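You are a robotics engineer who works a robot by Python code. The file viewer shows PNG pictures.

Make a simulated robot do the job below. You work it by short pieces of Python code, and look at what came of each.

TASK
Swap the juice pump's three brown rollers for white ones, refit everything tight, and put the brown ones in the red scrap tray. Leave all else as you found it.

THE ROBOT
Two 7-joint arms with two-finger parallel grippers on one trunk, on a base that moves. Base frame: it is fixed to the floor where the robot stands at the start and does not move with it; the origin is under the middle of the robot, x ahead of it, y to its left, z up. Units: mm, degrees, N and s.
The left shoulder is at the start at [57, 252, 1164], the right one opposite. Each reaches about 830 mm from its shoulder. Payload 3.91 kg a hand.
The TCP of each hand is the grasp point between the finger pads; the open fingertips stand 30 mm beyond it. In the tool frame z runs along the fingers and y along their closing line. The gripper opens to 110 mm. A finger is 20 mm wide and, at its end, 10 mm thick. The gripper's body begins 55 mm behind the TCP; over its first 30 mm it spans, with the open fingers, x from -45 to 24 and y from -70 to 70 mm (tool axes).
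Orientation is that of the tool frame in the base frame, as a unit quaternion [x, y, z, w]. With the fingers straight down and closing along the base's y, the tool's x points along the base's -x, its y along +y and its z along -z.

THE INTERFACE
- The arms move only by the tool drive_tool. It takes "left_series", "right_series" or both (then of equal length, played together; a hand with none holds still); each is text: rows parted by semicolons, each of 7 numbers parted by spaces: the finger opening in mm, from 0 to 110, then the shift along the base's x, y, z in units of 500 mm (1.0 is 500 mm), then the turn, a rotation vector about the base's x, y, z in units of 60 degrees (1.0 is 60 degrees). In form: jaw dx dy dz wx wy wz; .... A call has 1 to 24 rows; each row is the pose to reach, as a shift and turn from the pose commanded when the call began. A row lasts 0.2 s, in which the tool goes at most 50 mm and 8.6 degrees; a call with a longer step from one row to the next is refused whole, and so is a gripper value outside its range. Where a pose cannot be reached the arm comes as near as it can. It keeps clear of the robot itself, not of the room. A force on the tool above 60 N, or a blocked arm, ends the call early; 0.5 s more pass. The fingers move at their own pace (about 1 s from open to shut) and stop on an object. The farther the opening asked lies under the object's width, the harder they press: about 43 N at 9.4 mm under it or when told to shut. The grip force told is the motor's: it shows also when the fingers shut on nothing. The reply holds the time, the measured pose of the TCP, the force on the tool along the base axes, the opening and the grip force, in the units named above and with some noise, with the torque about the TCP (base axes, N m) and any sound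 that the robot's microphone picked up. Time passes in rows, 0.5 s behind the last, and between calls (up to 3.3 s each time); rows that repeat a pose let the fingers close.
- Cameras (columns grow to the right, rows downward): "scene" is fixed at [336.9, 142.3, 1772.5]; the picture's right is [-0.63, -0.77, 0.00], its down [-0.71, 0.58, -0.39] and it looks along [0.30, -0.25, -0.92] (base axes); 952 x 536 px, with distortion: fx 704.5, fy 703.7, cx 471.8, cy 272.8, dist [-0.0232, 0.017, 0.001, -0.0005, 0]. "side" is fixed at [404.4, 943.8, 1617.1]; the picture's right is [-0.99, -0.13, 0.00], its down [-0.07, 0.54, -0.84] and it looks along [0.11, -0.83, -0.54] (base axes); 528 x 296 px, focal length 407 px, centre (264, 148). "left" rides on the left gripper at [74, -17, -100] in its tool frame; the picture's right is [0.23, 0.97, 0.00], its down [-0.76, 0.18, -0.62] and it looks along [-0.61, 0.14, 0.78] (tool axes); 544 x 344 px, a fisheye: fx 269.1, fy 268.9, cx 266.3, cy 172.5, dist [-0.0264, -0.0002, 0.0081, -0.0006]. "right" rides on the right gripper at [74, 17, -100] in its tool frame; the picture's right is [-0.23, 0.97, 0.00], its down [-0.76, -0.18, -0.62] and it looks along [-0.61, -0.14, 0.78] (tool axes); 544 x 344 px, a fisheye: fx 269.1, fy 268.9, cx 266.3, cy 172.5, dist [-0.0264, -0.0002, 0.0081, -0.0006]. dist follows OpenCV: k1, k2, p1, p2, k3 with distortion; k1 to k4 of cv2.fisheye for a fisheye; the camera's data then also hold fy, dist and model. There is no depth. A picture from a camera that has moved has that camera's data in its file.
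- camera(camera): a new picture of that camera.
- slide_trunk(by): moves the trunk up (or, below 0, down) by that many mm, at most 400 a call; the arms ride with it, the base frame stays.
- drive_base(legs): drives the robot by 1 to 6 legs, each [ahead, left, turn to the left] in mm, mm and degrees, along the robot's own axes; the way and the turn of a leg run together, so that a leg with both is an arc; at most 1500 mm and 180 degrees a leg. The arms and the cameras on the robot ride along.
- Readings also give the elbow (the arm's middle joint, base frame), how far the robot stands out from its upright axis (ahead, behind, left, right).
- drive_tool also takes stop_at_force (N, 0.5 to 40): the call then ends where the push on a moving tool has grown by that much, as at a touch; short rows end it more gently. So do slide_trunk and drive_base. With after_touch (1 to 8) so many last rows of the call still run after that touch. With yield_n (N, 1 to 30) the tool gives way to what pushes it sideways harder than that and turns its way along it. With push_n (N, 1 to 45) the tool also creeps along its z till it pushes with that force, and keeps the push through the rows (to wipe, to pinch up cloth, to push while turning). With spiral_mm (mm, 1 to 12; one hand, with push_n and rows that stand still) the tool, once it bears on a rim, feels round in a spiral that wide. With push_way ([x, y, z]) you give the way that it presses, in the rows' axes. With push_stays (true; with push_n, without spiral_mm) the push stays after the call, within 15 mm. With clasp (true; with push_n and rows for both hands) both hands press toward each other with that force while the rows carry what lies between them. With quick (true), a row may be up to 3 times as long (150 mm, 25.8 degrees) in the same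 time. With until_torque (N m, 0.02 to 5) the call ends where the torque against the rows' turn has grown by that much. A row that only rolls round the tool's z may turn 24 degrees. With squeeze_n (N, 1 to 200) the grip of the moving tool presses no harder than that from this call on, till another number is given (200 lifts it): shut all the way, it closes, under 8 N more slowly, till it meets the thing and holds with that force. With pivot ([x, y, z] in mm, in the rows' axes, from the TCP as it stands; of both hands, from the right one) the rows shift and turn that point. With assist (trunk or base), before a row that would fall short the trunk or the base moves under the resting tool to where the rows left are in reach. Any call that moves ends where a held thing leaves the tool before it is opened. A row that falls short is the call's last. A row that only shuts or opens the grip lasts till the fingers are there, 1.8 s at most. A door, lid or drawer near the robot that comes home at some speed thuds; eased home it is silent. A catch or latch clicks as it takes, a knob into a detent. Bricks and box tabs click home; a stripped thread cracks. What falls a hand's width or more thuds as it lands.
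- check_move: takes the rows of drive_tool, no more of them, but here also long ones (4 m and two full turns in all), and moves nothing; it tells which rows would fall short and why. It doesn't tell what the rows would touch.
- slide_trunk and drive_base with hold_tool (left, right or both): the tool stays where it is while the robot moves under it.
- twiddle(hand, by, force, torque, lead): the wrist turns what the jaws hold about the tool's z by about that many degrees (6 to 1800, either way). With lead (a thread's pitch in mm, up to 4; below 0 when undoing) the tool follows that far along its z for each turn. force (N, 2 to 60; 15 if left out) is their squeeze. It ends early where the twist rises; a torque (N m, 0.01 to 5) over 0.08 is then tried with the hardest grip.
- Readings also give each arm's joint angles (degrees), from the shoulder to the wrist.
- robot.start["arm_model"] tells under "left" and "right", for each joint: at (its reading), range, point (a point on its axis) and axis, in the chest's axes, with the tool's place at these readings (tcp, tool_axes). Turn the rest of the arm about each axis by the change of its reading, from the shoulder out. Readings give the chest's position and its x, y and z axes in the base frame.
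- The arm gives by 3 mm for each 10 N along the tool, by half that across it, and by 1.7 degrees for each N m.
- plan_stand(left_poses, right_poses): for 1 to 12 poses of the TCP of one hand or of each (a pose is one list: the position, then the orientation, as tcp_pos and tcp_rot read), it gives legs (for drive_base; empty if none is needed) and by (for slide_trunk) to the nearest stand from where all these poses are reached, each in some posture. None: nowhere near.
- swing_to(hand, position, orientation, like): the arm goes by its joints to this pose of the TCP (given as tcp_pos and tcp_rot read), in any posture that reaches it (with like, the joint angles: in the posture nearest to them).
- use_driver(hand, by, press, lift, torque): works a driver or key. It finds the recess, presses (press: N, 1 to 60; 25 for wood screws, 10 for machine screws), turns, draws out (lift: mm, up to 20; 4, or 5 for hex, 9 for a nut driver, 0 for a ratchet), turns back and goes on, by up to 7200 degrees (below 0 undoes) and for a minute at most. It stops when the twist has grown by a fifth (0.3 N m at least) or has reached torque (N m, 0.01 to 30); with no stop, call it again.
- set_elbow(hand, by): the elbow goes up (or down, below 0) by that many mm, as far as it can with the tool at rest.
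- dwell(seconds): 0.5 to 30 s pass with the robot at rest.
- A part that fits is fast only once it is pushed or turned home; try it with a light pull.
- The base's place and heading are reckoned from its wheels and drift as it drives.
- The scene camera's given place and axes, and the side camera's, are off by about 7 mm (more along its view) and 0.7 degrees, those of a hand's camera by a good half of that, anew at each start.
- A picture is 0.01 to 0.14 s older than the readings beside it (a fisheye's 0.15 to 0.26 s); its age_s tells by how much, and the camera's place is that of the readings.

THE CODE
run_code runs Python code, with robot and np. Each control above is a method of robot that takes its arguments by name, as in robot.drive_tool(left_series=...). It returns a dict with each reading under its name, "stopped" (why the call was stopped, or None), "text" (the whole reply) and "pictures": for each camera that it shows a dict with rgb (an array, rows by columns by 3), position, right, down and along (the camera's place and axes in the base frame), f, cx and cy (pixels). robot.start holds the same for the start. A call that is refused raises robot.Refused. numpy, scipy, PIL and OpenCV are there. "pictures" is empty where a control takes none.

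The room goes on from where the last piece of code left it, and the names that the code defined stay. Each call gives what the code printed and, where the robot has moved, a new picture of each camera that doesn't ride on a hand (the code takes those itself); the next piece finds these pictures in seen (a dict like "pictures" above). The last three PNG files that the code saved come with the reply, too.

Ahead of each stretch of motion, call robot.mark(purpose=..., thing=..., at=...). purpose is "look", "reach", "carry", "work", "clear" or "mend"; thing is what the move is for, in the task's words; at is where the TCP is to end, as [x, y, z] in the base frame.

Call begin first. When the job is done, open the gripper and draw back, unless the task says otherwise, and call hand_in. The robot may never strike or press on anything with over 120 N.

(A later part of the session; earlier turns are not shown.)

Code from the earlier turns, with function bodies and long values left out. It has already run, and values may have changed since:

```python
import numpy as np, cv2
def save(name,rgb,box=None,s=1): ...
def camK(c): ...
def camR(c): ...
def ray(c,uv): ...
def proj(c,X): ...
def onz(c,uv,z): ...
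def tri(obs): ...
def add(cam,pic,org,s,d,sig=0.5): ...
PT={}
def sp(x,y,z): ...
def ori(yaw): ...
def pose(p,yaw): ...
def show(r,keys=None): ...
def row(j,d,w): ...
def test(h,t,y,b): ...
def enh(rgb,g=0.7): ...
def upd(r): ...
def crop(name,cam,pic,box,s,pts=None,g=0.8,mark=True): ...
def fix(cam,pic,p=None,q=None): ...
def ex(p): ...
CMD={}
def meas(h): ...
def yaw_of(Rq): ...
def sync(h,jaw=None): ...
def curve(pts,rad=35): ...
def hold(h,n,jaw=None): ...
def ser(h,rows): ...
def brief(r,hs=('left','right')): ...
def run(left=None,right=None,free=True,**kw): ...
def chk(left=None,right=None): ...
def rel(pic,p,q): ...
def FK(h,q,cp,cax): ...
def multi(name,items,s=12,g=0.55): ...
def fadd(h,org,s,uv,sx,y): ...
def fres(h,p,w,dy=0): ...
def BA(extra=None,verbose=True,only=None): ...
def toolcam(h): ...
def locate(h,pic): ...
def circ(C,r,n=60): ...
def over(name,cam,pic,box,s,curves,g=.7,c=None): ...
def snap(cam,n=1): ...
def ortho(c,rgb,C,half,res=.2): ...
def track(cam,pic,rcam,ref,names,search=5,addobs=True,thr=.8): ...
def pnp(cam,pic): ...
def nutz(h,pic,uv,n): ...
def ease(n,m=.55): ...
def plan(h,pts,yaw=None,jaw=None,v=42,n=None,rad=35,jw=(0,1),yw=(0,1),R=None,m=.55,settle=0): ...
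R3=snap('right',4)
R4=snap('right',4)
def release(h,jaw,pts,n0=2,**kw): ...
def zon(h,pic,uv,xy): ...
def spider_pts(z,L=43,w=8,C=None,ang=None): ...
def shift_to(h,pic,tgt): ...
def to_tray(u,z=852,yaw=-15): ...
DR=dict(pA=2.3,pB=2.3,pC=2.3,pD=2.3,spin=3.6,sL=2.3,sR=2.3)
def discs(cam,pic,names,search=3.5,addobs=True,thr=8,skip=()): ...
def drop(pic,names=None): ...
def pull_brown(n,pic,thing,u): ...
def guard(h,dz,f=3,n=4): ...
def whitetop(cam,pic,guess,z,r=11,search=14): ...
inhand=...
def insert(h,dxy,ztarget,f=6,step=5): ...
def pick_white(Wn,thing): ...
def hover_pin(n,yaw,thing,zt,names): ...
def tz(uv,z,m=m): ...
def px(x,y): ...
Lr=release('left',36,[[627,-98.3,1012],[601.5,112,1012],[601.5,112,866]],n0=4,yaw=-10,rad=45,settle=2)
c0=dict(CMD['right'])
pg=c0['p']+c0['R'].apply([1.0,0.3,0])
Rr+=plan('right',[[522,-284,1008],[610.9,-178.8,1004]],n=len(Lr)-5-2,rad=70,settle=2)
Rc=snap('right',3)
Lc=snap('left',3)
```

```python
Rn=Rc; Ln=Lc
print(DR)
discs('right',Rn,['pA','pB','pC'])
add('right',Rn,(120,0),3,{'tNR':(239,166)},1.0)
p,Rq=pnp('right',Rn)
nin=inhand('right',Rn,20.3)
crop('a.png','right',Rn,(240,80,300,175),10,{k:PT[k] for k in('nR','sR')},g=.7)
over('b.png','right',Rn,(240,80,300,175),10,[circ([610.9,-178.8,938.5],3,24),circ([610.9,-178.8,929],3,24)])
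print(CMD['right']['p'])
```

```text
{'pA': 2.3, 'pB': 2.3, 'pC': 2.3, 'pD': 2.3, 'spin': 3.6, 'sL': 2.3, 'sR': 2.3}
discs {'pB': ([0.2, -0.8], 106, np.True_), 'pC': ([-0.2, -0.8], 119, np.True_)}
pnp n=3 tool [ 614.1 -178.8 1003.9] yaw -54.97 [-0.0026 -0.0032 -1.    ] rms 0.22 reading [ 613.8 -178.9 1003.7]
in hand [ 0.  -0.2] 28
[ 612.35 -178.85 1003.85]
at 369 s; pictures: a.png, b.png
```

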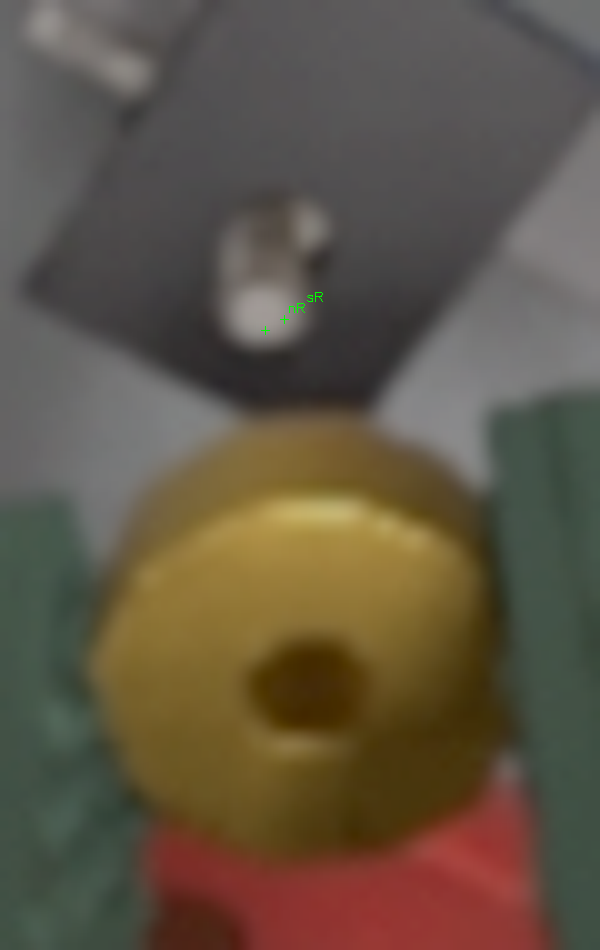

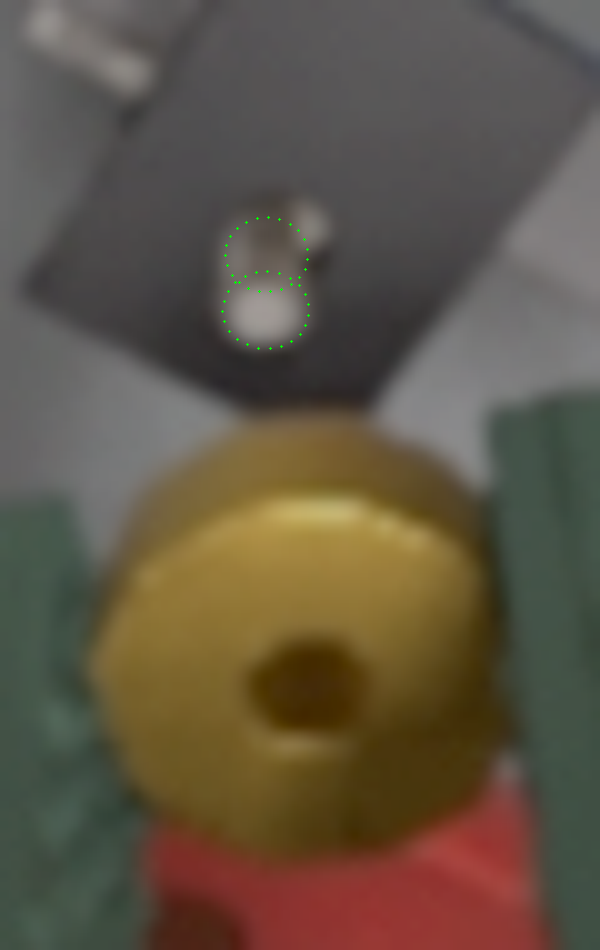

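```python
d=inhand('left',Ln,53.7,search=5)
dl=meas('left')[1].apply(d*[1,1,0]); print(dl, CMD['left']['p'], meas('left')[0])
```

```text
in hand [0. 2.] 14
[ 0.35459799  1.96831004 -0.00398425] [601.2  111.15 866.35] [600.9 110.3 866.7]
at 369 s; pictures: none, as the robot has not moved
```

```python
robot.mark(purpose='carry',thing='right cover nut',at=[610.9,-178.8,976])
pr=CMD['right']['p']+[-1.7,0,0]; pr[2]=976
pl=CMD['left']['p']+[0.2,1.0,0]; pl[2]=833
r=run(right=plan('right',[pr],n=3,settle=2),left=plan('left',[pl],n=3,settle=2))
Rc=snap('right',3); Lc=snap('left',3)
discs('right',Rc,['pA','pB','pC'])
crop('a.png','right',Rc,(120,0,440,220),3,PT)
inhand('left',Lc,Lc['tcp'][0][2]-813)
crop('b.png','left',Lc,(170,60,370,220),4,PT)
```

```text
t 370.3 stopped: None
  left [602.1 113.  832.2] yaw -10.2 err [ 0.7  0.8 -0.8] [-0.1  0.  -0.1] F [0.2, 1.0, 0.0] T [0.0, 0.03, 0.02] open 35.6 grip 0.0 J [93.3, 29.5, -86.2, 99.0, 70.9, -86.1, 59.2]
  right [ 611.4 -180.4  975.2] yaw -54.9 err [ 0.8 -1.5 -0.8] [-0.1  0.1  0. ] F [-0.1, -0.2, -0.9] T [-0.03, -0.01, 0.0] open 22.7 grip 16.8 J [104.7, 39.5, -76.3, 105.8, -95.2, 99.4, -60.1]
  >> ["left joints allow a turn about the tool's z of: [230.0, -130.0]", "right joints allow a turn about the tool's z of: [230.0, -110.0]"]
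discs {'pA': ([0.0, -0.4], 104, np.True_), 'pB': ([0.2, -0.4], 103, np.True_), 'pC': ([0.2, -0.2], 123, np.True_)}
in hand [1.  0.4] 18
at 370 s; pictures: scene, side, a.png, b.png
```

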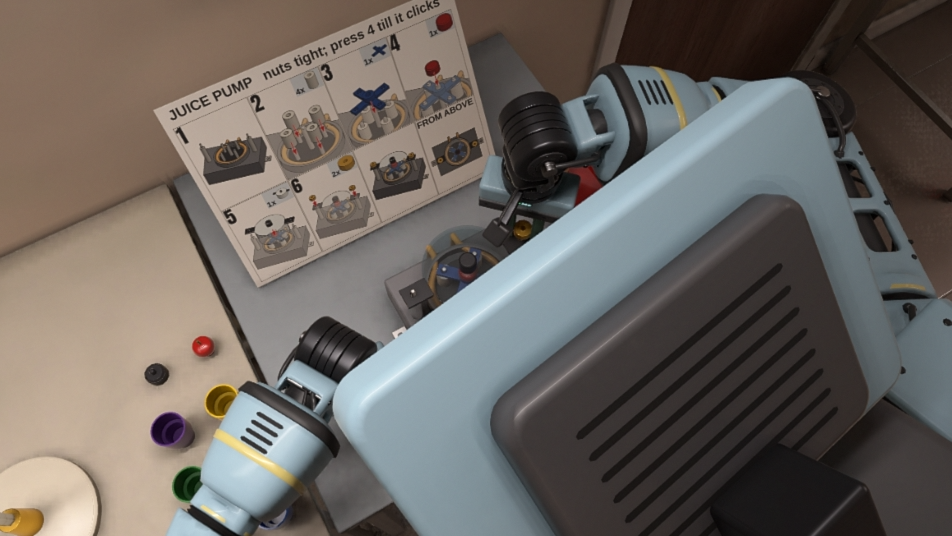

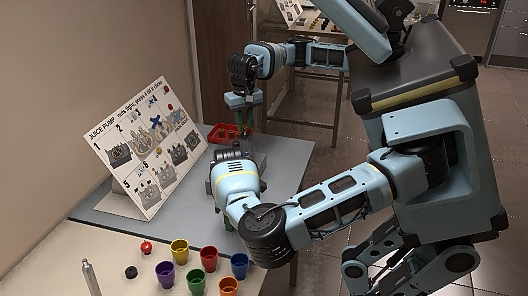

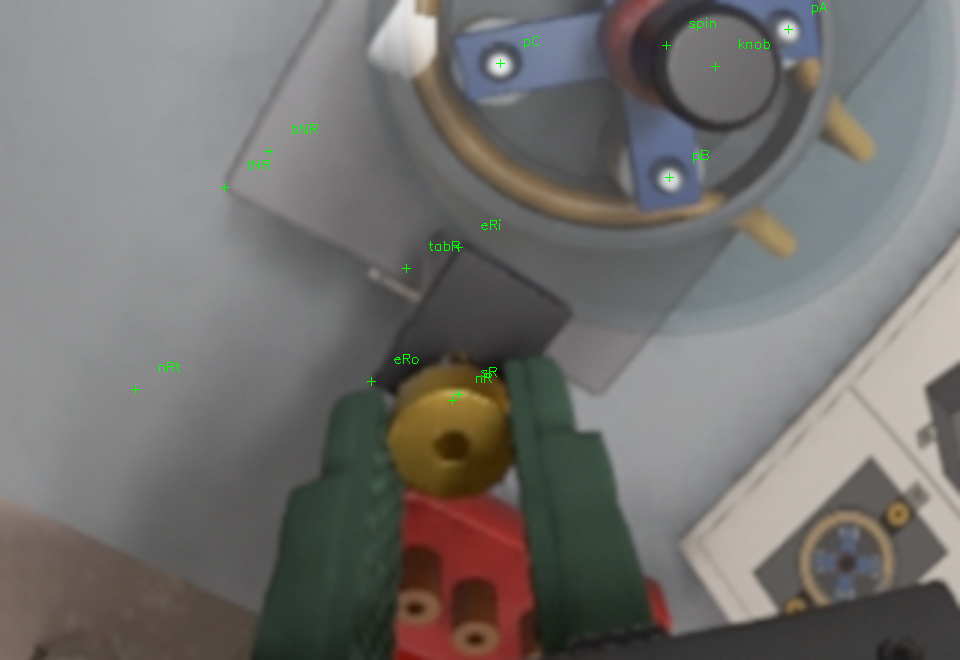

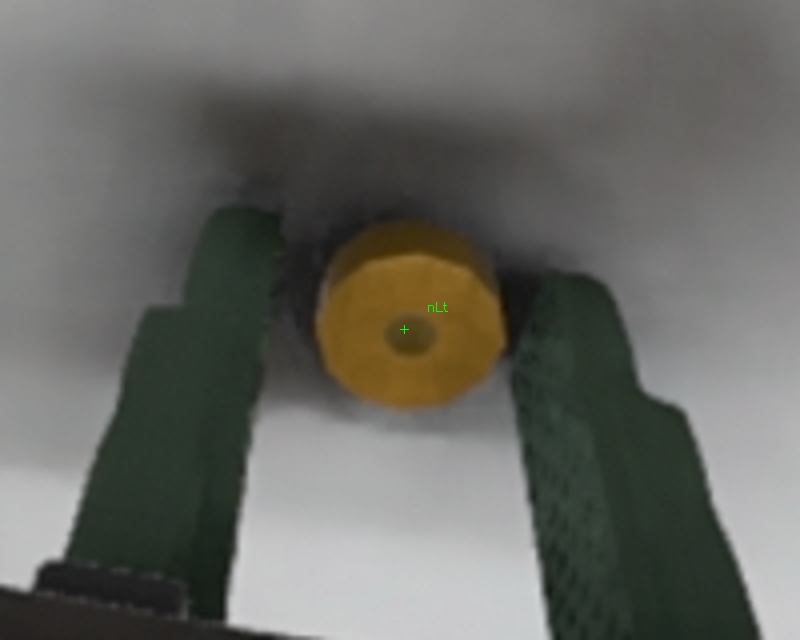

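```python
add('right',Rc,(120,0),3,{'tNR':(227,188)},1.0)
p,Rq=pnp('right',Rc)
n=p+Rq.apply([0,-.2,32]); print('nut bottom',n.round(1), CMD['right']['p'])
discs('right',Rn,['pA'],search=3)
```

```text
pnp n=4 tool [ 611.3 -179.6  976.2] yaw -54.95 [-0.0027 -0.0025 -1.    ] rms 0.21 reading [ 611.4 -180.4  975.2]
nut bottom [ 611.1 -179.8  944.2] [ 610.9        -179.36666667  975.73333333]
discs {}
at 370 s; pictures: none, as the robot has not moved
```

```python
robot.mark(purpose='carry',thing='right cover nut',at=[610.9,-178.8,966.5])
r=insert('right',[-0.2,0.9],962,f=4,step=2.0)
Rc=snap('right',3)
discs('right',Rc,['pA','pB','pC'])
p,Rq=pnp('right',Rc)
inhand('right',Rc,20.3)
crop('a.png','right',Rc,(120,0,440,220),3,PT)
```

```text
t 372.2 stopped: stopped in row 7 (right hand): the force on the tool changed by as much as was asked; the commanded pose now lies on the row's line, as far along as the tool got
  right [ 611.7 -178.9  966.7] yaw -55.0 err [ 1.  -0.4  4.7] [-0.2 -0.  -0.1] F [1.3, -1.6, 0.8] T [-0.04, -0.04, -0.01] open 22.7 grip 16.7 J [103.8, 39.4, -76.8, 106.1, -96.4, 98.5, -59.8]
  >> ["right joints allow a turn about the tool's z of: [230.0, -110.0]", "stopped in row 7 (right hand): the force on the tool changed by as much as was asked; the commanded pose now lies on the row's line, as far along as the tool got"]
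discs {'pA': ([0.4, -0.4], 96, np.True_), 'pB': ([0.4, -0.6], 89, np.True_), 'pC': ([0.4, -0.4], 117, np.True_)}
pnp n=3 tool [ 610.6 -177.7  966.2] yaw -55.01 [ 0.0003 -0.0045 -1.    ] rms 0.09 reading [ 611.7 -178.9  966.7]
in hand [-0.4  0. ] 30
at 372 s; pictures: scene, side, a.png
```

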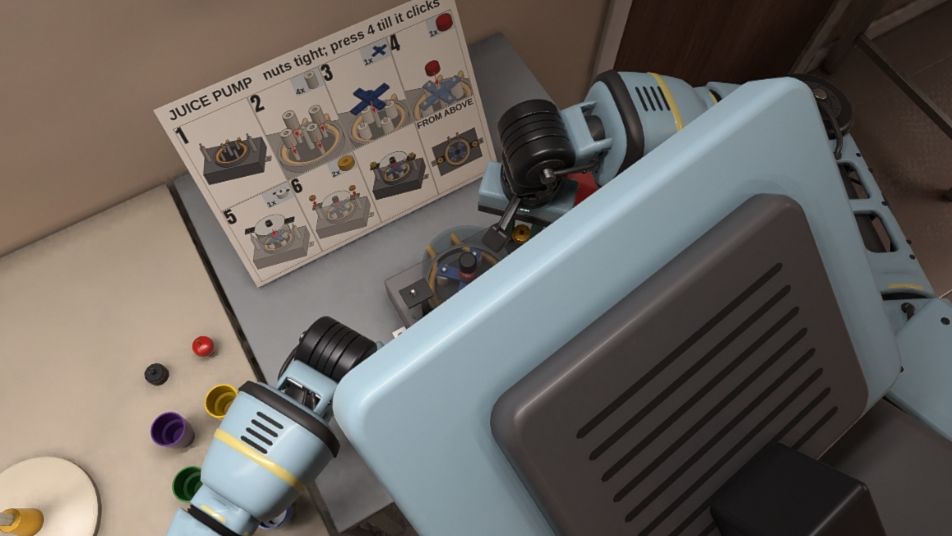

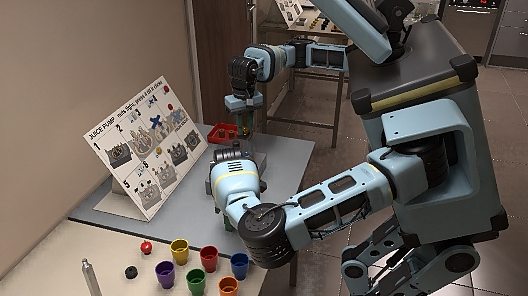

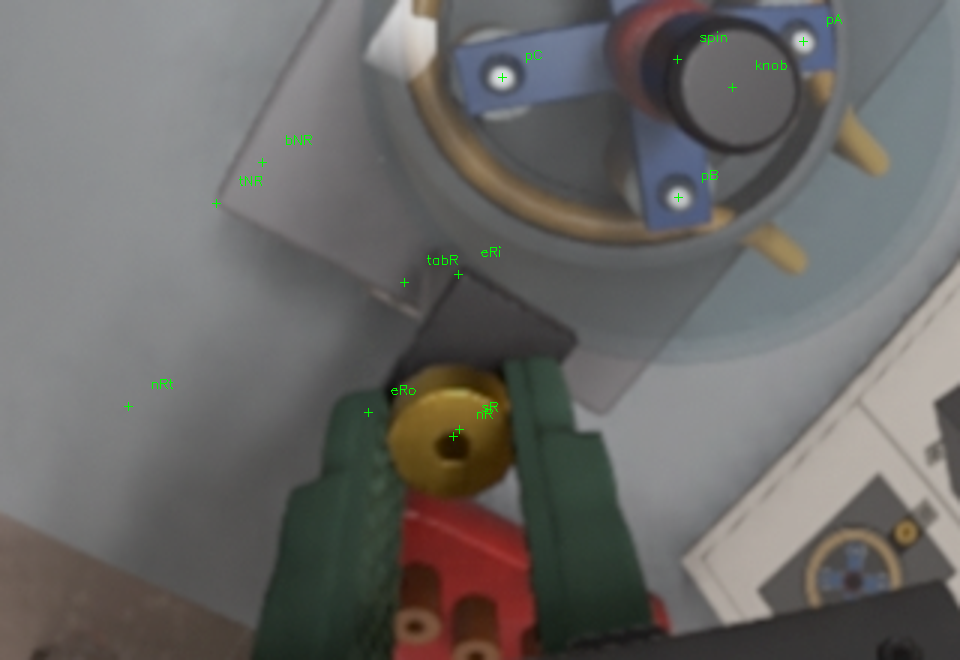

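```python
robot.mark(purpose='work',thing='right cover nut',at=[610.9,-178.8,962.5])
r=upd(robot.twiddle(hand='right',by=1800,force=20,torque=0.5,lead=1.0))
print(r['text'])
Rc=snap('right',3)
crop('a.png','right',Rc,(0,0,544,344),2,PT)
```

```text
clock: 436.2
left_tcp_pos: [602.1, 113.2, 832.1]
left_tcp_rot: [0.089, 0.996, -0.001, 0.0]
left_wrist_force: [0.0, -0.2, 0.6]
left_mean force: [-0.22, 0.02, -0.04]
left_torque: [0.0, 0.0, -0.01]
left_opening: 35.6
left_finger_force: 0.0
left_joint angles: [93.3, 29.6, -86.2, 99.0, 70.9, -86.1, 59.2]
left_elbow: [466.9, 390.9, 1052.8]
right_tcp_pos: [609.5, -179.3, 961.7]
right_tcp_rot: [0.736, -0.676, -0.004, -0.007]
right_wrist_force: [0.9, 0.1, 0.6]
right_mean force: [-0.06, 0.13, 0.04]
right_torque: [-0.01, 0.01, 0.02]
right_opening: 35.4
right_finger_force: 0.1
right_joint angles: [86.1, 33.5, -53.9, 106.3, -108.5, 113.1, 146.6]
right_elbow: [445.5, -416.7, 1037.6]
trunk travel left (down, up): [-422.0, 93.0]
robot x, y, heading: [123.0, -0.3, 0.2]
stands out: [542.0, 282.0, 454.0, 492.0]
chest position: [165.7, -0.3, 1168.8]
chest axes: [[0.9101, -0.0007, -0.4144], [0.0007, 1.0, 0.0], [0.4144, -0.0003, 0.9101]]
fingers rolled: 1290.0
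strokes: 8
at 436 s; pictures: scene, side, a.png
```

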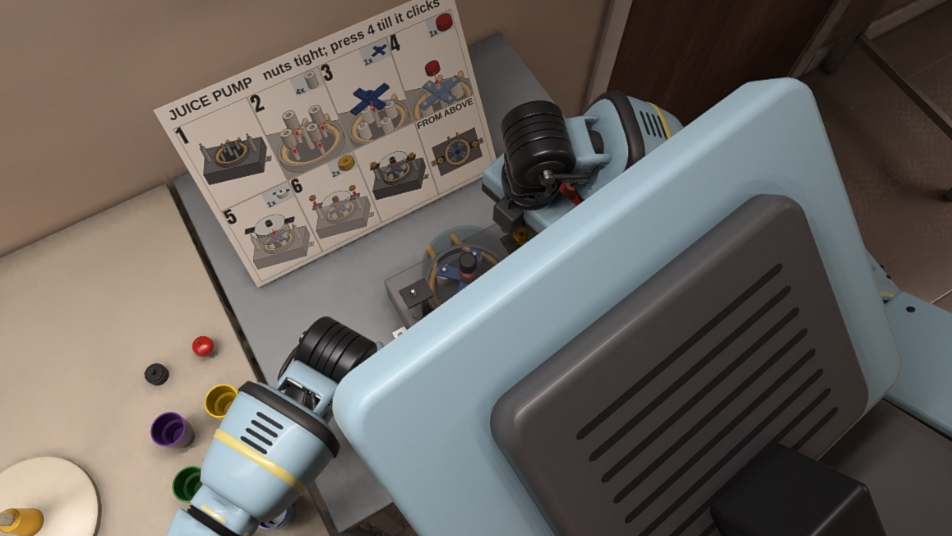

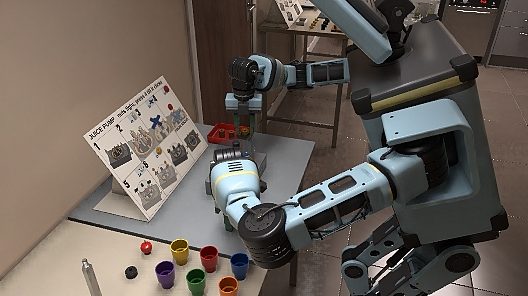

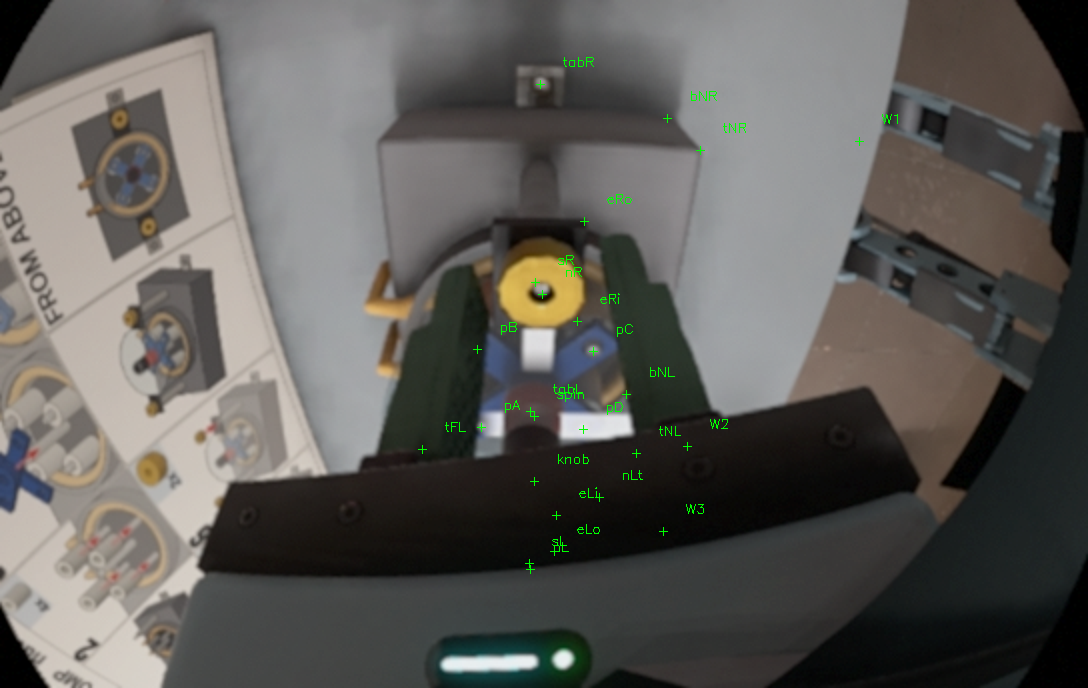

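```python
R_a=Rc
r=upd(robot.set_elbow(hand='right',by=110)); print(r['right_tcp_pos'],r['right_tcp_rot'],r['right_joint angles'],r['right_elbow'],r['stopped'])
print(meas('right')[1].apply([0,0,1]))
Rc=snap('right',3)
inhand('right',Rc,20.0)
crop('a.png','right',Rc,(200,90,340,200),6)
```

```text
[609.6, -179.3, 962.1] [0.736, -0.677, -0.002, -0.005] [111.4, 40.7, -86.7, 106.4, -91.9, 91.2, 150.8] [456.5, -448.2, 1143.8] None
[ 0.00382579  0.01006746 -0.999942  ]
in hand [ 1.8 -0.2] 84
at 438 s; pictures: scene, side, a.png
```

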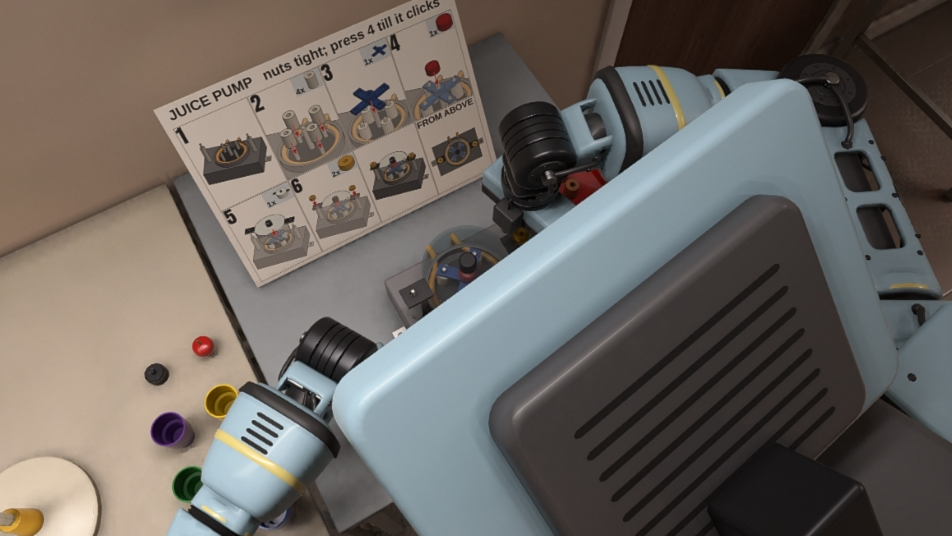

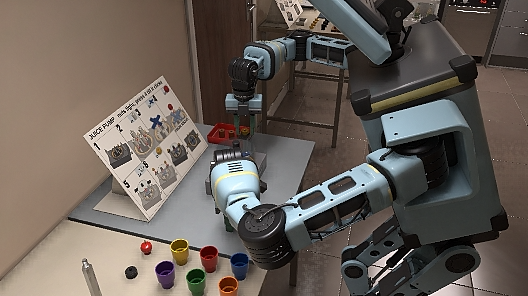

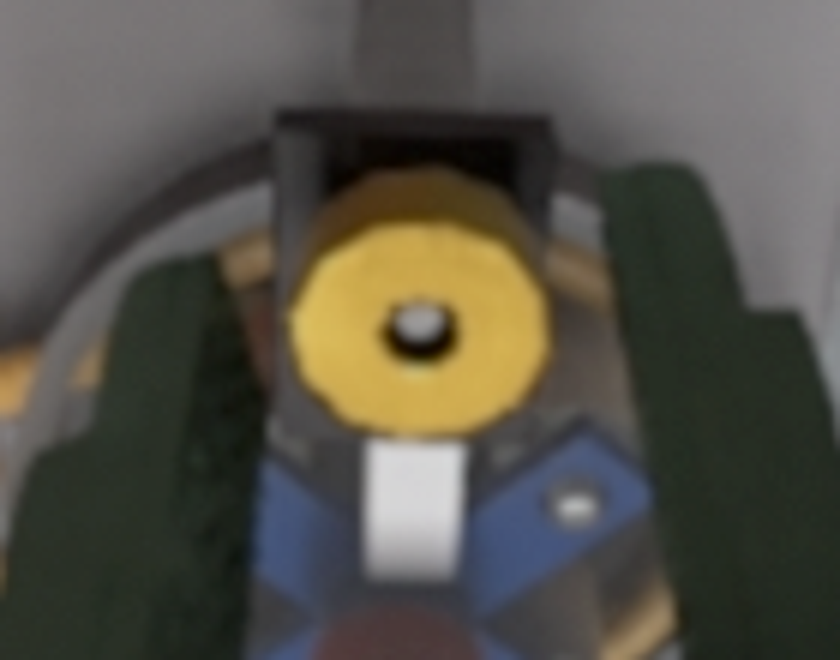

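```python
sync('right',35.4)
c=CMD['right']; y0=yaw_of(c['R']); print(y0)
tgt=c['p']+c['R'].apply([1.4,-0.2,0]); tgt[2]=c['p'][2]+0.3
robot.mark(purpose='work',thing='right cover nut',at=[610.9,-178.8,962])
rows=plan('right',[tgt],yaw=y0+150,m=0.2,settle=1); print(len(rows))
r=run(right=rows)
Rc=snap('right',3)
inhand('right',Rc,20.0)
crop('a.png','right',Rc,(120,0,440,220),3,PT)
```

```text
94.78330225555587
21
t 442.4 stopped: None
  right [ 610.1 -179.5  963.5] yaw -115.1 err [0.2 1.2 1.1] [ 0.  -0.3  0.2] F [0.4, -0.4, -0.8] T [-0.01, 0.0, 0.0] open 35.4 grip 0.1 J [112.1, 40.6, -88.2, 106.2, -91.9, 90.8, 0.8]
  >> ["right joints allow a turn about the tool's z of: [170.0, -170.0]"]
in hand [ 0.8 -0.2] 32
at 442 s; pictures: scene, side, a.png
```

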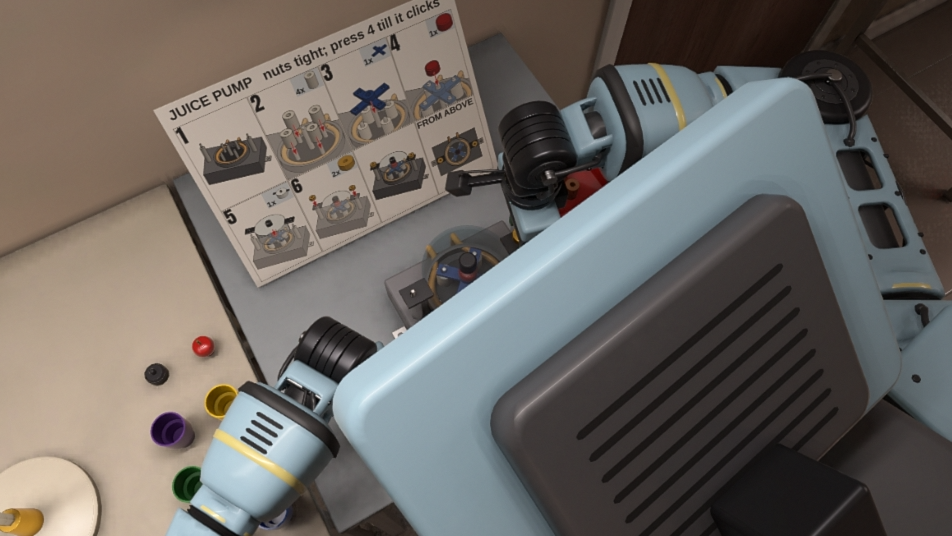

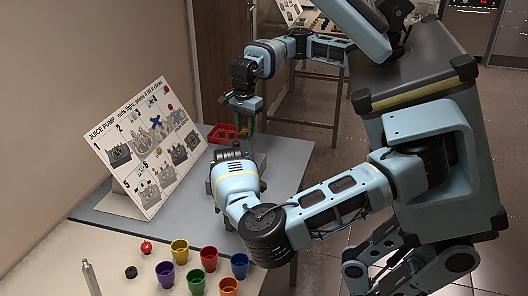

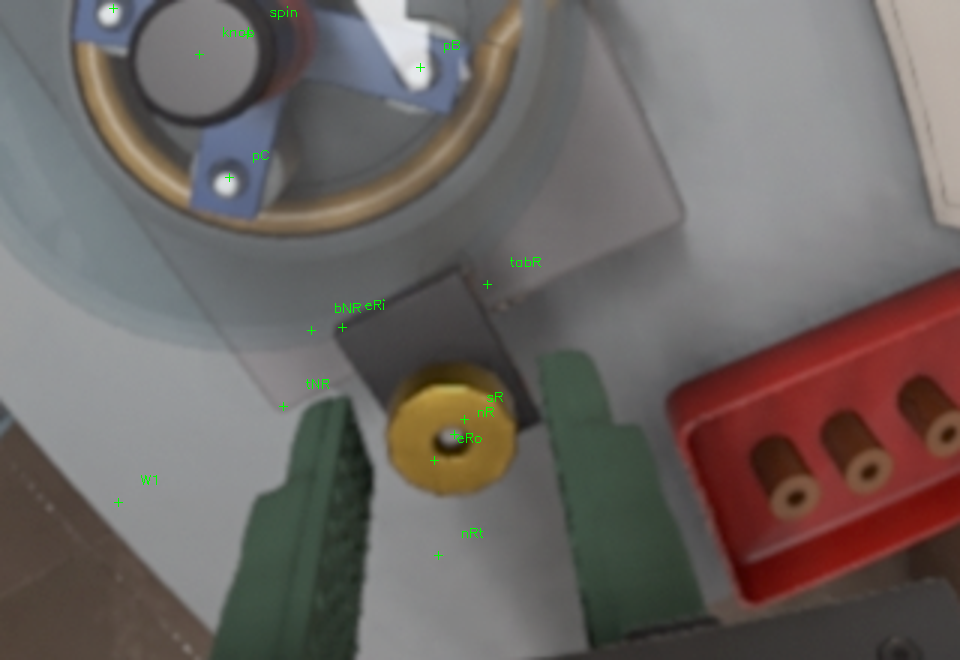

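```python
robot.mark(purpose='work',thing='right cover nut',at=[610.9,-178.8,962])
r=upd(robot.twiddle(hand='right',by=720,force=20,torque=0.5,lead=1.0))
print(r['text'])
Rc=snap('right',3)
crop('a.png','right',Rc,(120,0,440,220),3)
```

```text
clock: 467.1
left_tcp_pos: [602.1, 113.2, 832.1]
left_tcp_rot: [0.089, 0.996, -0.001, 0.0]
left_wrist_force: [-0.9, 0.1, 0.1]
left_mean force: [0.08, -0.26, -0.13]
left_torque: [-0.01, -0.01, 0.03]
left_opening: 35.6
left_finger_force: 0.1
left_joint angles: [93.3, 29.6, -86.2, 99.0, 70.9, -86.1, 59.2]
left_elbow: [468.3, 392.1, 1049.1]
right_tcp_pos: [609.6, -179.4, 962.9]
right_tcp_rot: [1.0, 0.016, 0.002, 0.0]
right_wrist_force: [-0.6, 0.0, -1.6]
right_mean force: [-0.13, 0.13, -0.01]
right_torque: [-0.03, 0.0, 0.02]
right_opening: 37.3
right_finger_force: 0.0
right_joint angles: [102.9, 39.6, -76.4, 106.2, -97.0, 98.3, 63.3]
right_elbow: [453.8, -443.0, 1110.8]
trunk travel left (down, up): [-422.0, 93.0]
robot x, y, heading: [123.0, -0.3, 0.2]
stands out: [585.0, 281.0, 454.0, 512.0]
chest position: [165.8, -1.1, 1169.6]
chest axes: [[0.9102, -0.0007, -0.4142], [0.0007, 1.0, 0.0], [0.4142, -0.0003, 0.9102]]
fingers rolled: 236.0
strokes: 4
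stopped: the twist at the wrist rose to the torque asked for
at 467 s; pictures: scene, side, a.png
```

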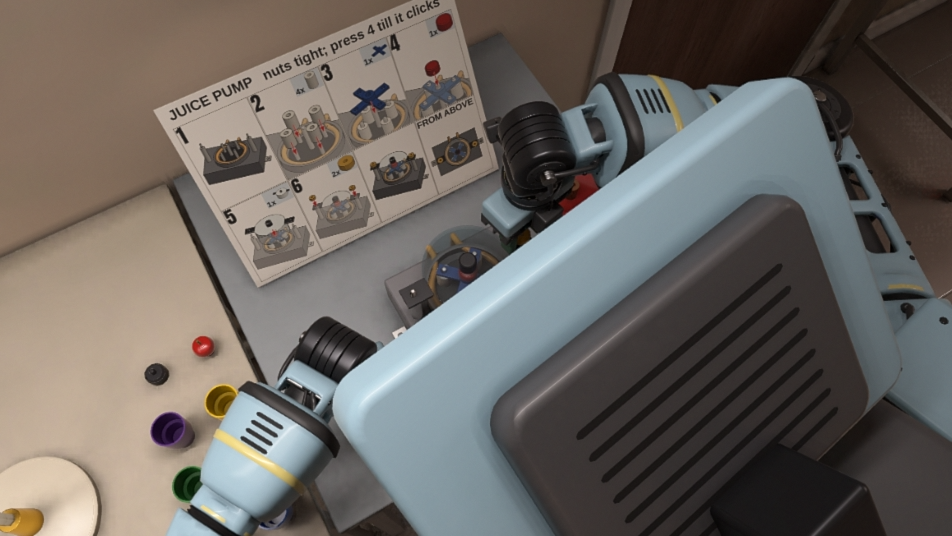

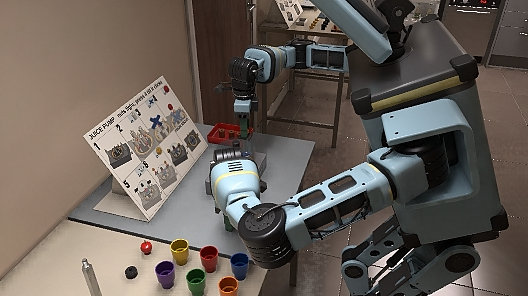

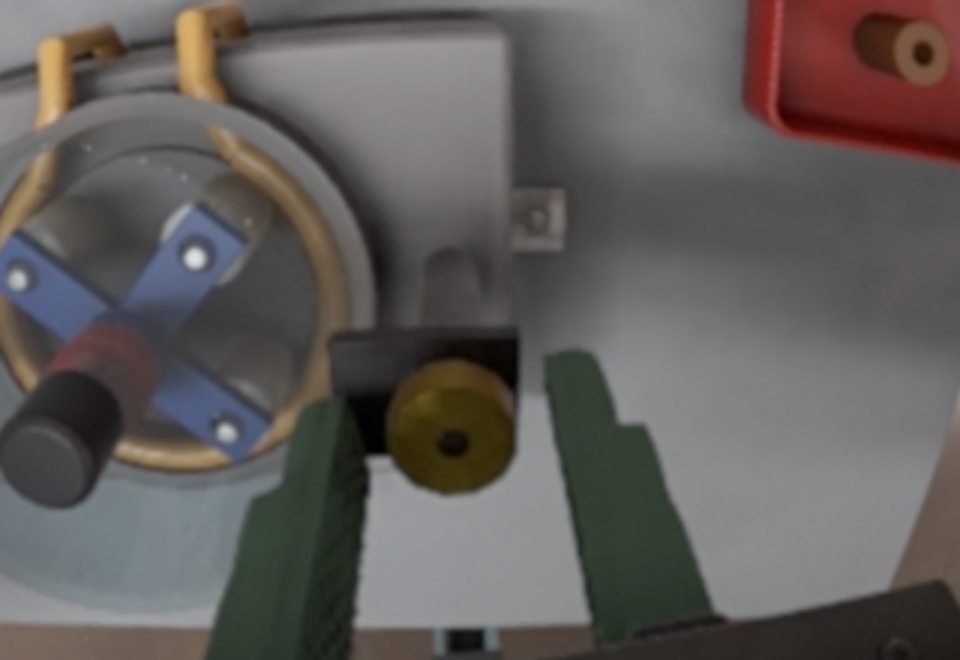

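```python
R_b=Rc
for nm,pic in(('R3',R3),('R4',R4)): print(nm,pic['tcp'][0],yaw_of(pic['tcp'][1]),pic['open'])
print(R_b['tcp'][0],yaw_of(R_b['tcp'][1]))
discs('right',R_b,['pA','pB','pC'])
p,Rq=pnp('right',R_b)
a=crop('a.png','right',R_b,(210,95,330,175),8,g=.6)
b=crop('b.png','right',R4,(210,95,330,175),8,g=.6)
over('c.png','right',R_b,(210,95,330,175),8,[circ(PT['nR'],12.2),circ(PT['nR'],3.5,20),circ(PT['nR']-[0,0,12.5],12.2)],g=.6)
```

```text
R3 [ 613.1 -178.2  989.5] -174.95617906629286 40.0
R4 [ 608.3 -178.6  963. ] -174.95616395335372 34.0
[ 609.6 -179.4  962.9] -178.16668415709387
discs {'pA': ([-1.2, -0.4], 71, np.True_), 'pB': ([-1.0, -0.2], 109, np.True_), 'pC': ([-0.8, -0.2], 76, np.True_)}
pnp n=3 tool [ 611.4 -178.9  963.2] yaw -178.21 [ 0.0019 -0.0005 -1.    ] rms 0.13 reading [ 609.6 -179.4  962.9]
at 467 s; pictures: a.png, b.png, c.png
```

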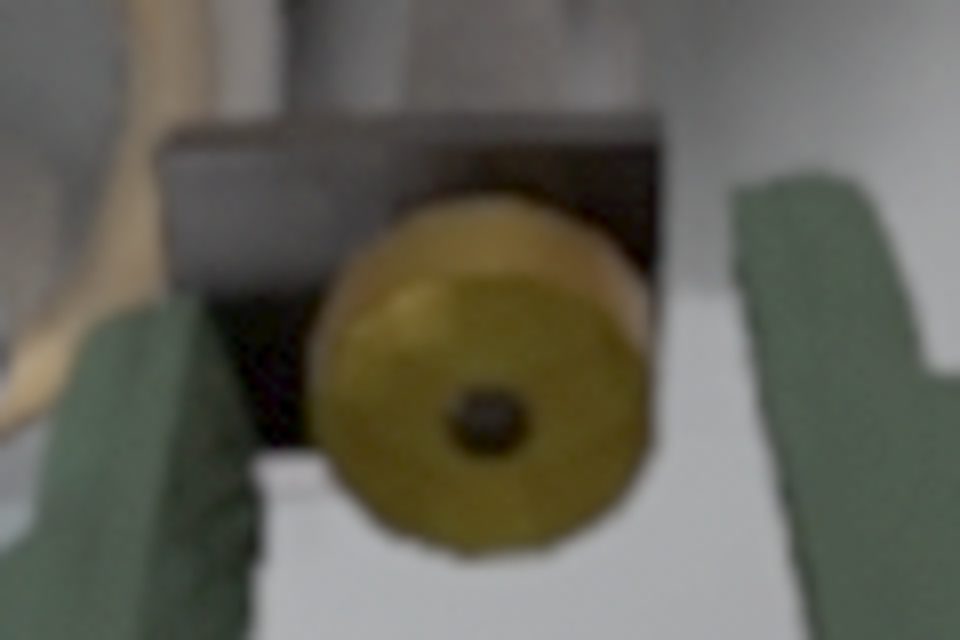

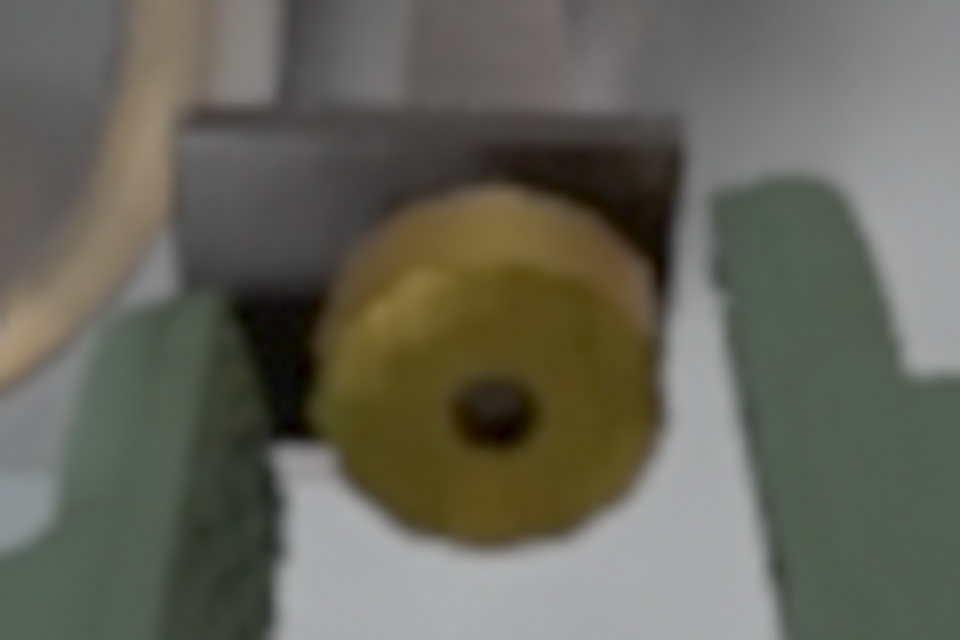

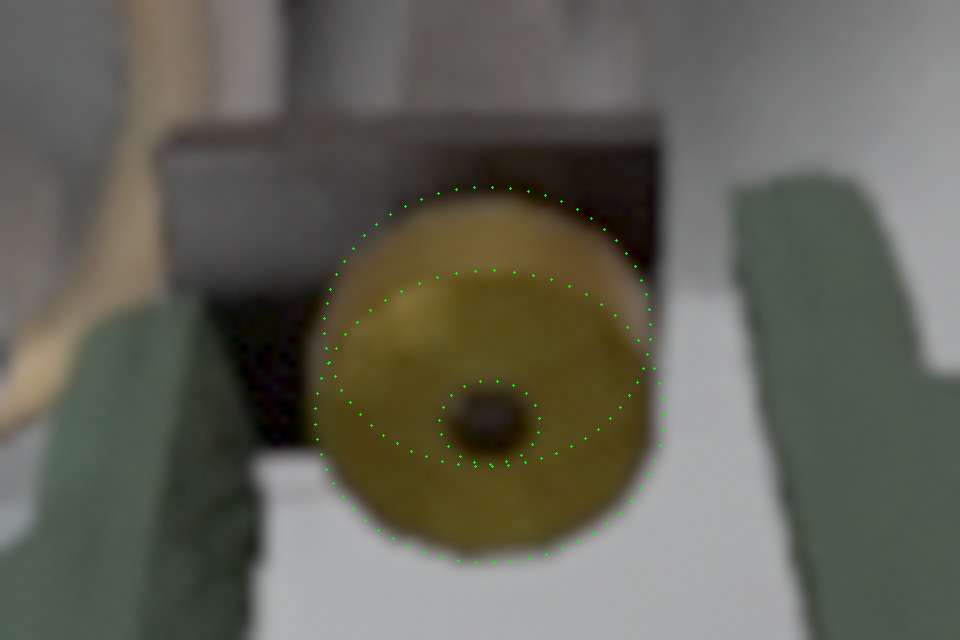

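```python
sync('right',37.3)
c0=dict(CMD['left']); 
pg=c0['p']+c0['R'].apply([0.7,0.3,0])
Lr=[(0,pg.copy(),c0['R'])]*5
CMD['left']=dict(c0,p=pg.copy(),jaw=0)
Lr+=plan('left',[[603,109,1008],[639.5,-17.0,1004]],n=11,rad=70,settle=2)
CMD['left']=c0
pr=CMD['right']['p']
Rr=plan('right',[[pr[0],pr[1],1020],[545,-320,1020]],n=9,rad=35)
for a,b in zip(Lr,Rr+[Rr[-1]]*20): print(a[0],a[1].round(0),b[0],b[1].round(0),np.linalg.norm(a[1][:2]-b[1][:2]).round())
if chk(left=Lr,right=Rr+[Rr[-1]]*(len(Lr)-len(Rr))):
    robot.mark(purpose='carry',thing='left cover nut',at=[639,-17.5,1004])
    r=run(left=Lr,right=Rr,squeeze_n=20)
    Lc=snap('left',3)
    crop('a.png','left',Lc,(100,0,420,220),3,PT)
```

```text
0 [601. 113. 833.] 37.3 [ 610. -179.  977.] 292.0
0 [601. 113. 833.] 37.3 [ 609. -180.  997.] 293.0
0 [601. 113. 833.] 37.3 [ 604. -192. 1016.] 305.0
0 [601. 113. 833.] 37.3 [ 593. -216. 1020.] 329.0
0 [601. 113. 833.] 37.3 [ 581. -242. 1020.] 355.0
0.0 [601. 113. 848.] 37.3 [ 569. -267. 1020.] 381.0
0.0 [601. 112. 869.] 37.3 [ 559. -289. 1020.] 403.0
0.0 [602. 111. 895.] 37.3 [ 551. -307. 1020.] 422.0
0.0 [602. 111. 925.] 37.3 [ 545. -320. 1020.] 435.0
0.0 [603. 109. 957.] 37.3 [ 545. -320. 1020.] 433.0
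0.0 [606.  97. 986.] 37.3 [ 545. -320. 1020.] 421.0
0.0 [ 614.   71. 1003.] 37.3 [ 545. -320. 1020.] 397.0
0.0 [ 622.   43. 1006.] 37.3 [ 545. -320. 1020.] 371.0
0.0 [ 629.   18. 1005.] 37.3 [ 545. -320. 1020.] 348.0
0.0 [ 635.   -3. 1004.] 37.3 [ 545. -320. 1020.] 330.0
0.0 [ 640.  -17. 1004.] 37.3 [ 545. -320. 1020.] 317.0
0.0 [ 640.  -17. 1004.] 37.3 [ 545. -320. 1020.] 317.0
0.0 [ 640.  -17. 1004.] 37.3 [ 545. -320. 1020.] 317.0
check: every row is in reach
t 470.8 stopped: None
  left [ 640.9  -18.9 1003.9] yaw -10.2 err [ 1.4 -1.9 -0.1] [-0.   0.  -0.1] F [0.3, -0.5, -0.7] T [-0.03, 0.02, -0.04] open 22.4 grip 16.7 J [110.3, 6.6, -78.6, 79.2, 84.0, -99.8, 61.4]
  right [ 546.6 -319.6 1020.2] yaw -178.2 err [1.6 0.4 0.2] [0. 0. 0.] F [-0.1, 0.2, -0.5] T [-0.03, -0.02, -0.02] open 37.3 grip 0.1 J [108.8, 66.3, -74.3, 120.2, -86.7, 100.2, 52.1]
  >> ["left joints allow a turn about the tool's z of: [230.0, -110.0]", "right joints allow a turn about the tool's z of: [120.0, -220.0]"]
at 471 s; pictures: scene, side, a.png
```

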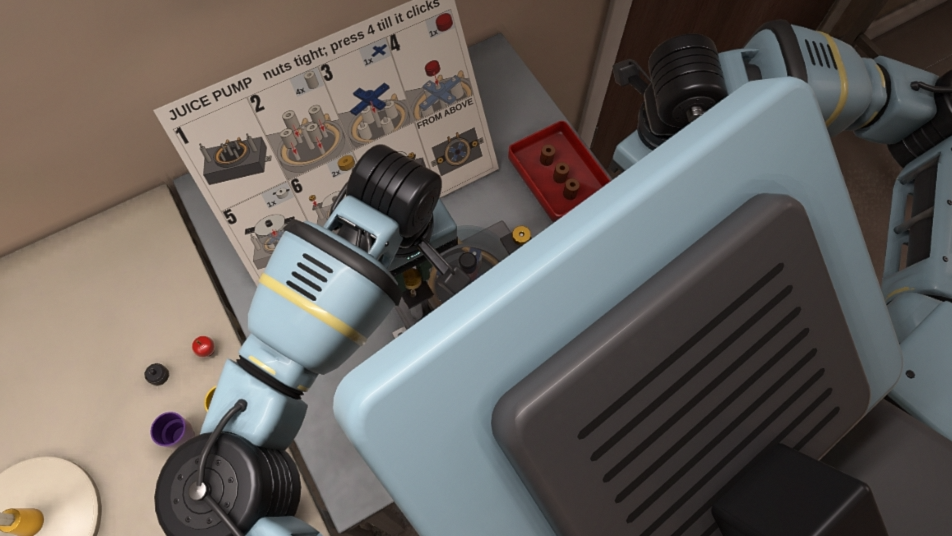

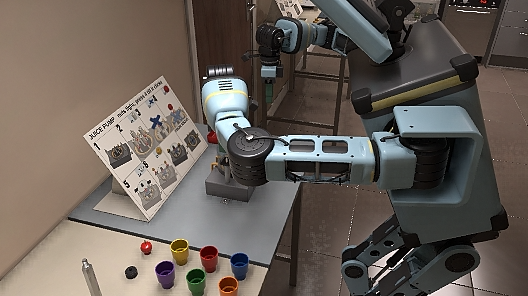

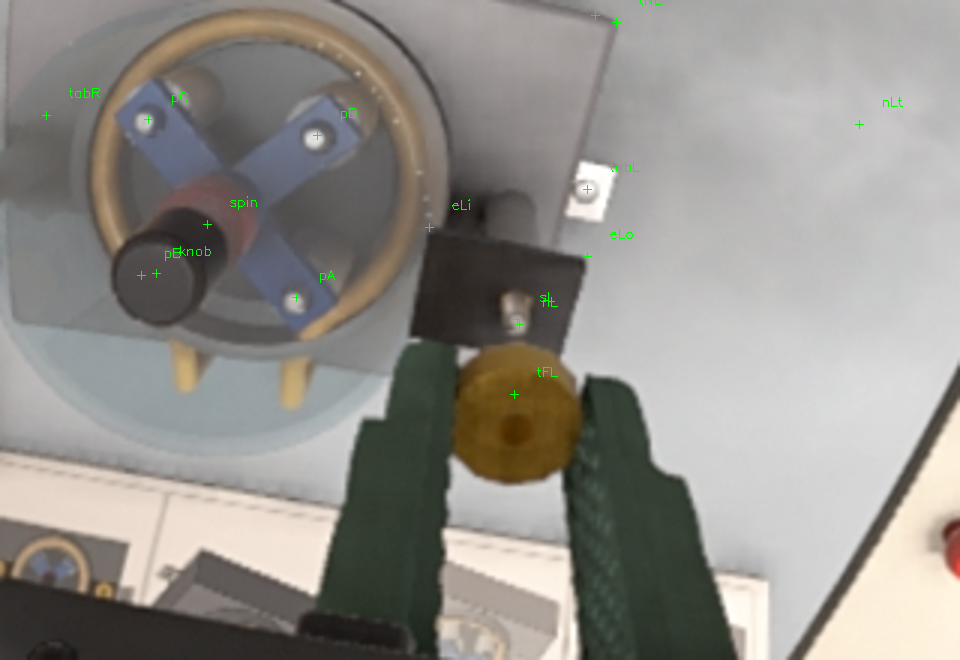

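```python
L_h=Lc
discs('left',L_h,['pA','pC','pD'])
add('left',L_h,(100,0),3,{'tNL':(615,23),'tabL':(587,191)},0.8)
p,Rq=pnp('left',L_h)
nin=inhand('left',L_h,19.8)
over('b.png','left',L_h,(242,80,302,170),10,[circ([638.9,-17.5,938.5],3,24),circ([638.9,-17.5,929],3,24),np.array([p+Rq.apply(x) for x in circ(nin,12.2)]),np.array([p+Rq.apply(x) for x in circ(nin,3.4,20)])])
print(CMD['left']['p'])
```

```text
discs {'pA': ([1.2, -0.8], 66, np.True_), 'pC': ([0.8, -1.0], 80, np.True_), 'pD': ([1.0, -0.8], 108, np.True_)}
pnp n=5 tool [ 639.6  -18.5 1003.3] yaw -10.24 [-0.0002 -0.0032 -1.    ] rms 0.21 reading [ 640.9  -18.9 1003.9]
in hand [0.6 0.6] 14
[ 639.85   -17.475 1003.975]
at 471 s; pictures: b.png
```

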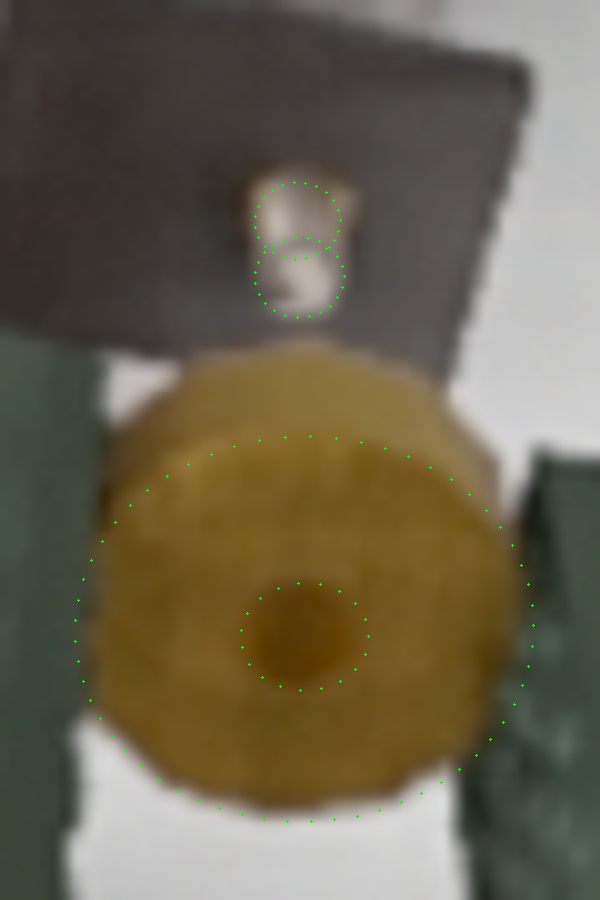

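```python
robot.mark(purpose='carry',thing='left cover nut',at=[639.4,-17.9,976])
pl=CMD['left']['p']+[0,0,0]; pl[2]=976.5
r=run(left=plan('left',[pl],n=3,settle=2))
Lc=snap('left',3)
discs('left',Lc,['pA','pC','pD'])
p,Rq=pnp('left',Lc)
print('nut bottom',(p+Rq.apply([.7,.4,32])).round(1))
crop('a.png','left',Lc,(100,0,420,220),3,PT)
```

```text
t 471.9 stopped: None
  left [640.9 -18.5 975.8] yaw -10.2 err [ 1.  -1.  -0.7] [-0.   0.  -0.1] F [-0.6, -0.1, 0.1] T [-0.01, 0.03, 0.01] open 22.4 grip 16.2 J [107.7, 7.0, -79.8, 79.7, 81.9, -97.8, 61.3]
  >> ["left joints allow a turn about the tool's z of: [230.0, -110.0]"]
discs {'pA': ([0.4, -0.4], 60, np.True_), 'pC': ([0.4, -0.2], 84, np.True_), 'pD': ([0.6, -0.2], 114, np.True_)}
pnp n=3 tool [640.  -17.9 975.4] yaw -10.33 [-0.0013 -0.0028 -1.    ] rms 0.12 reading [640.9 -18.5 975.8]
nut bottom [639.4 -17.5 943.4]
at 472 s; pictures: scene, side, a.png
```

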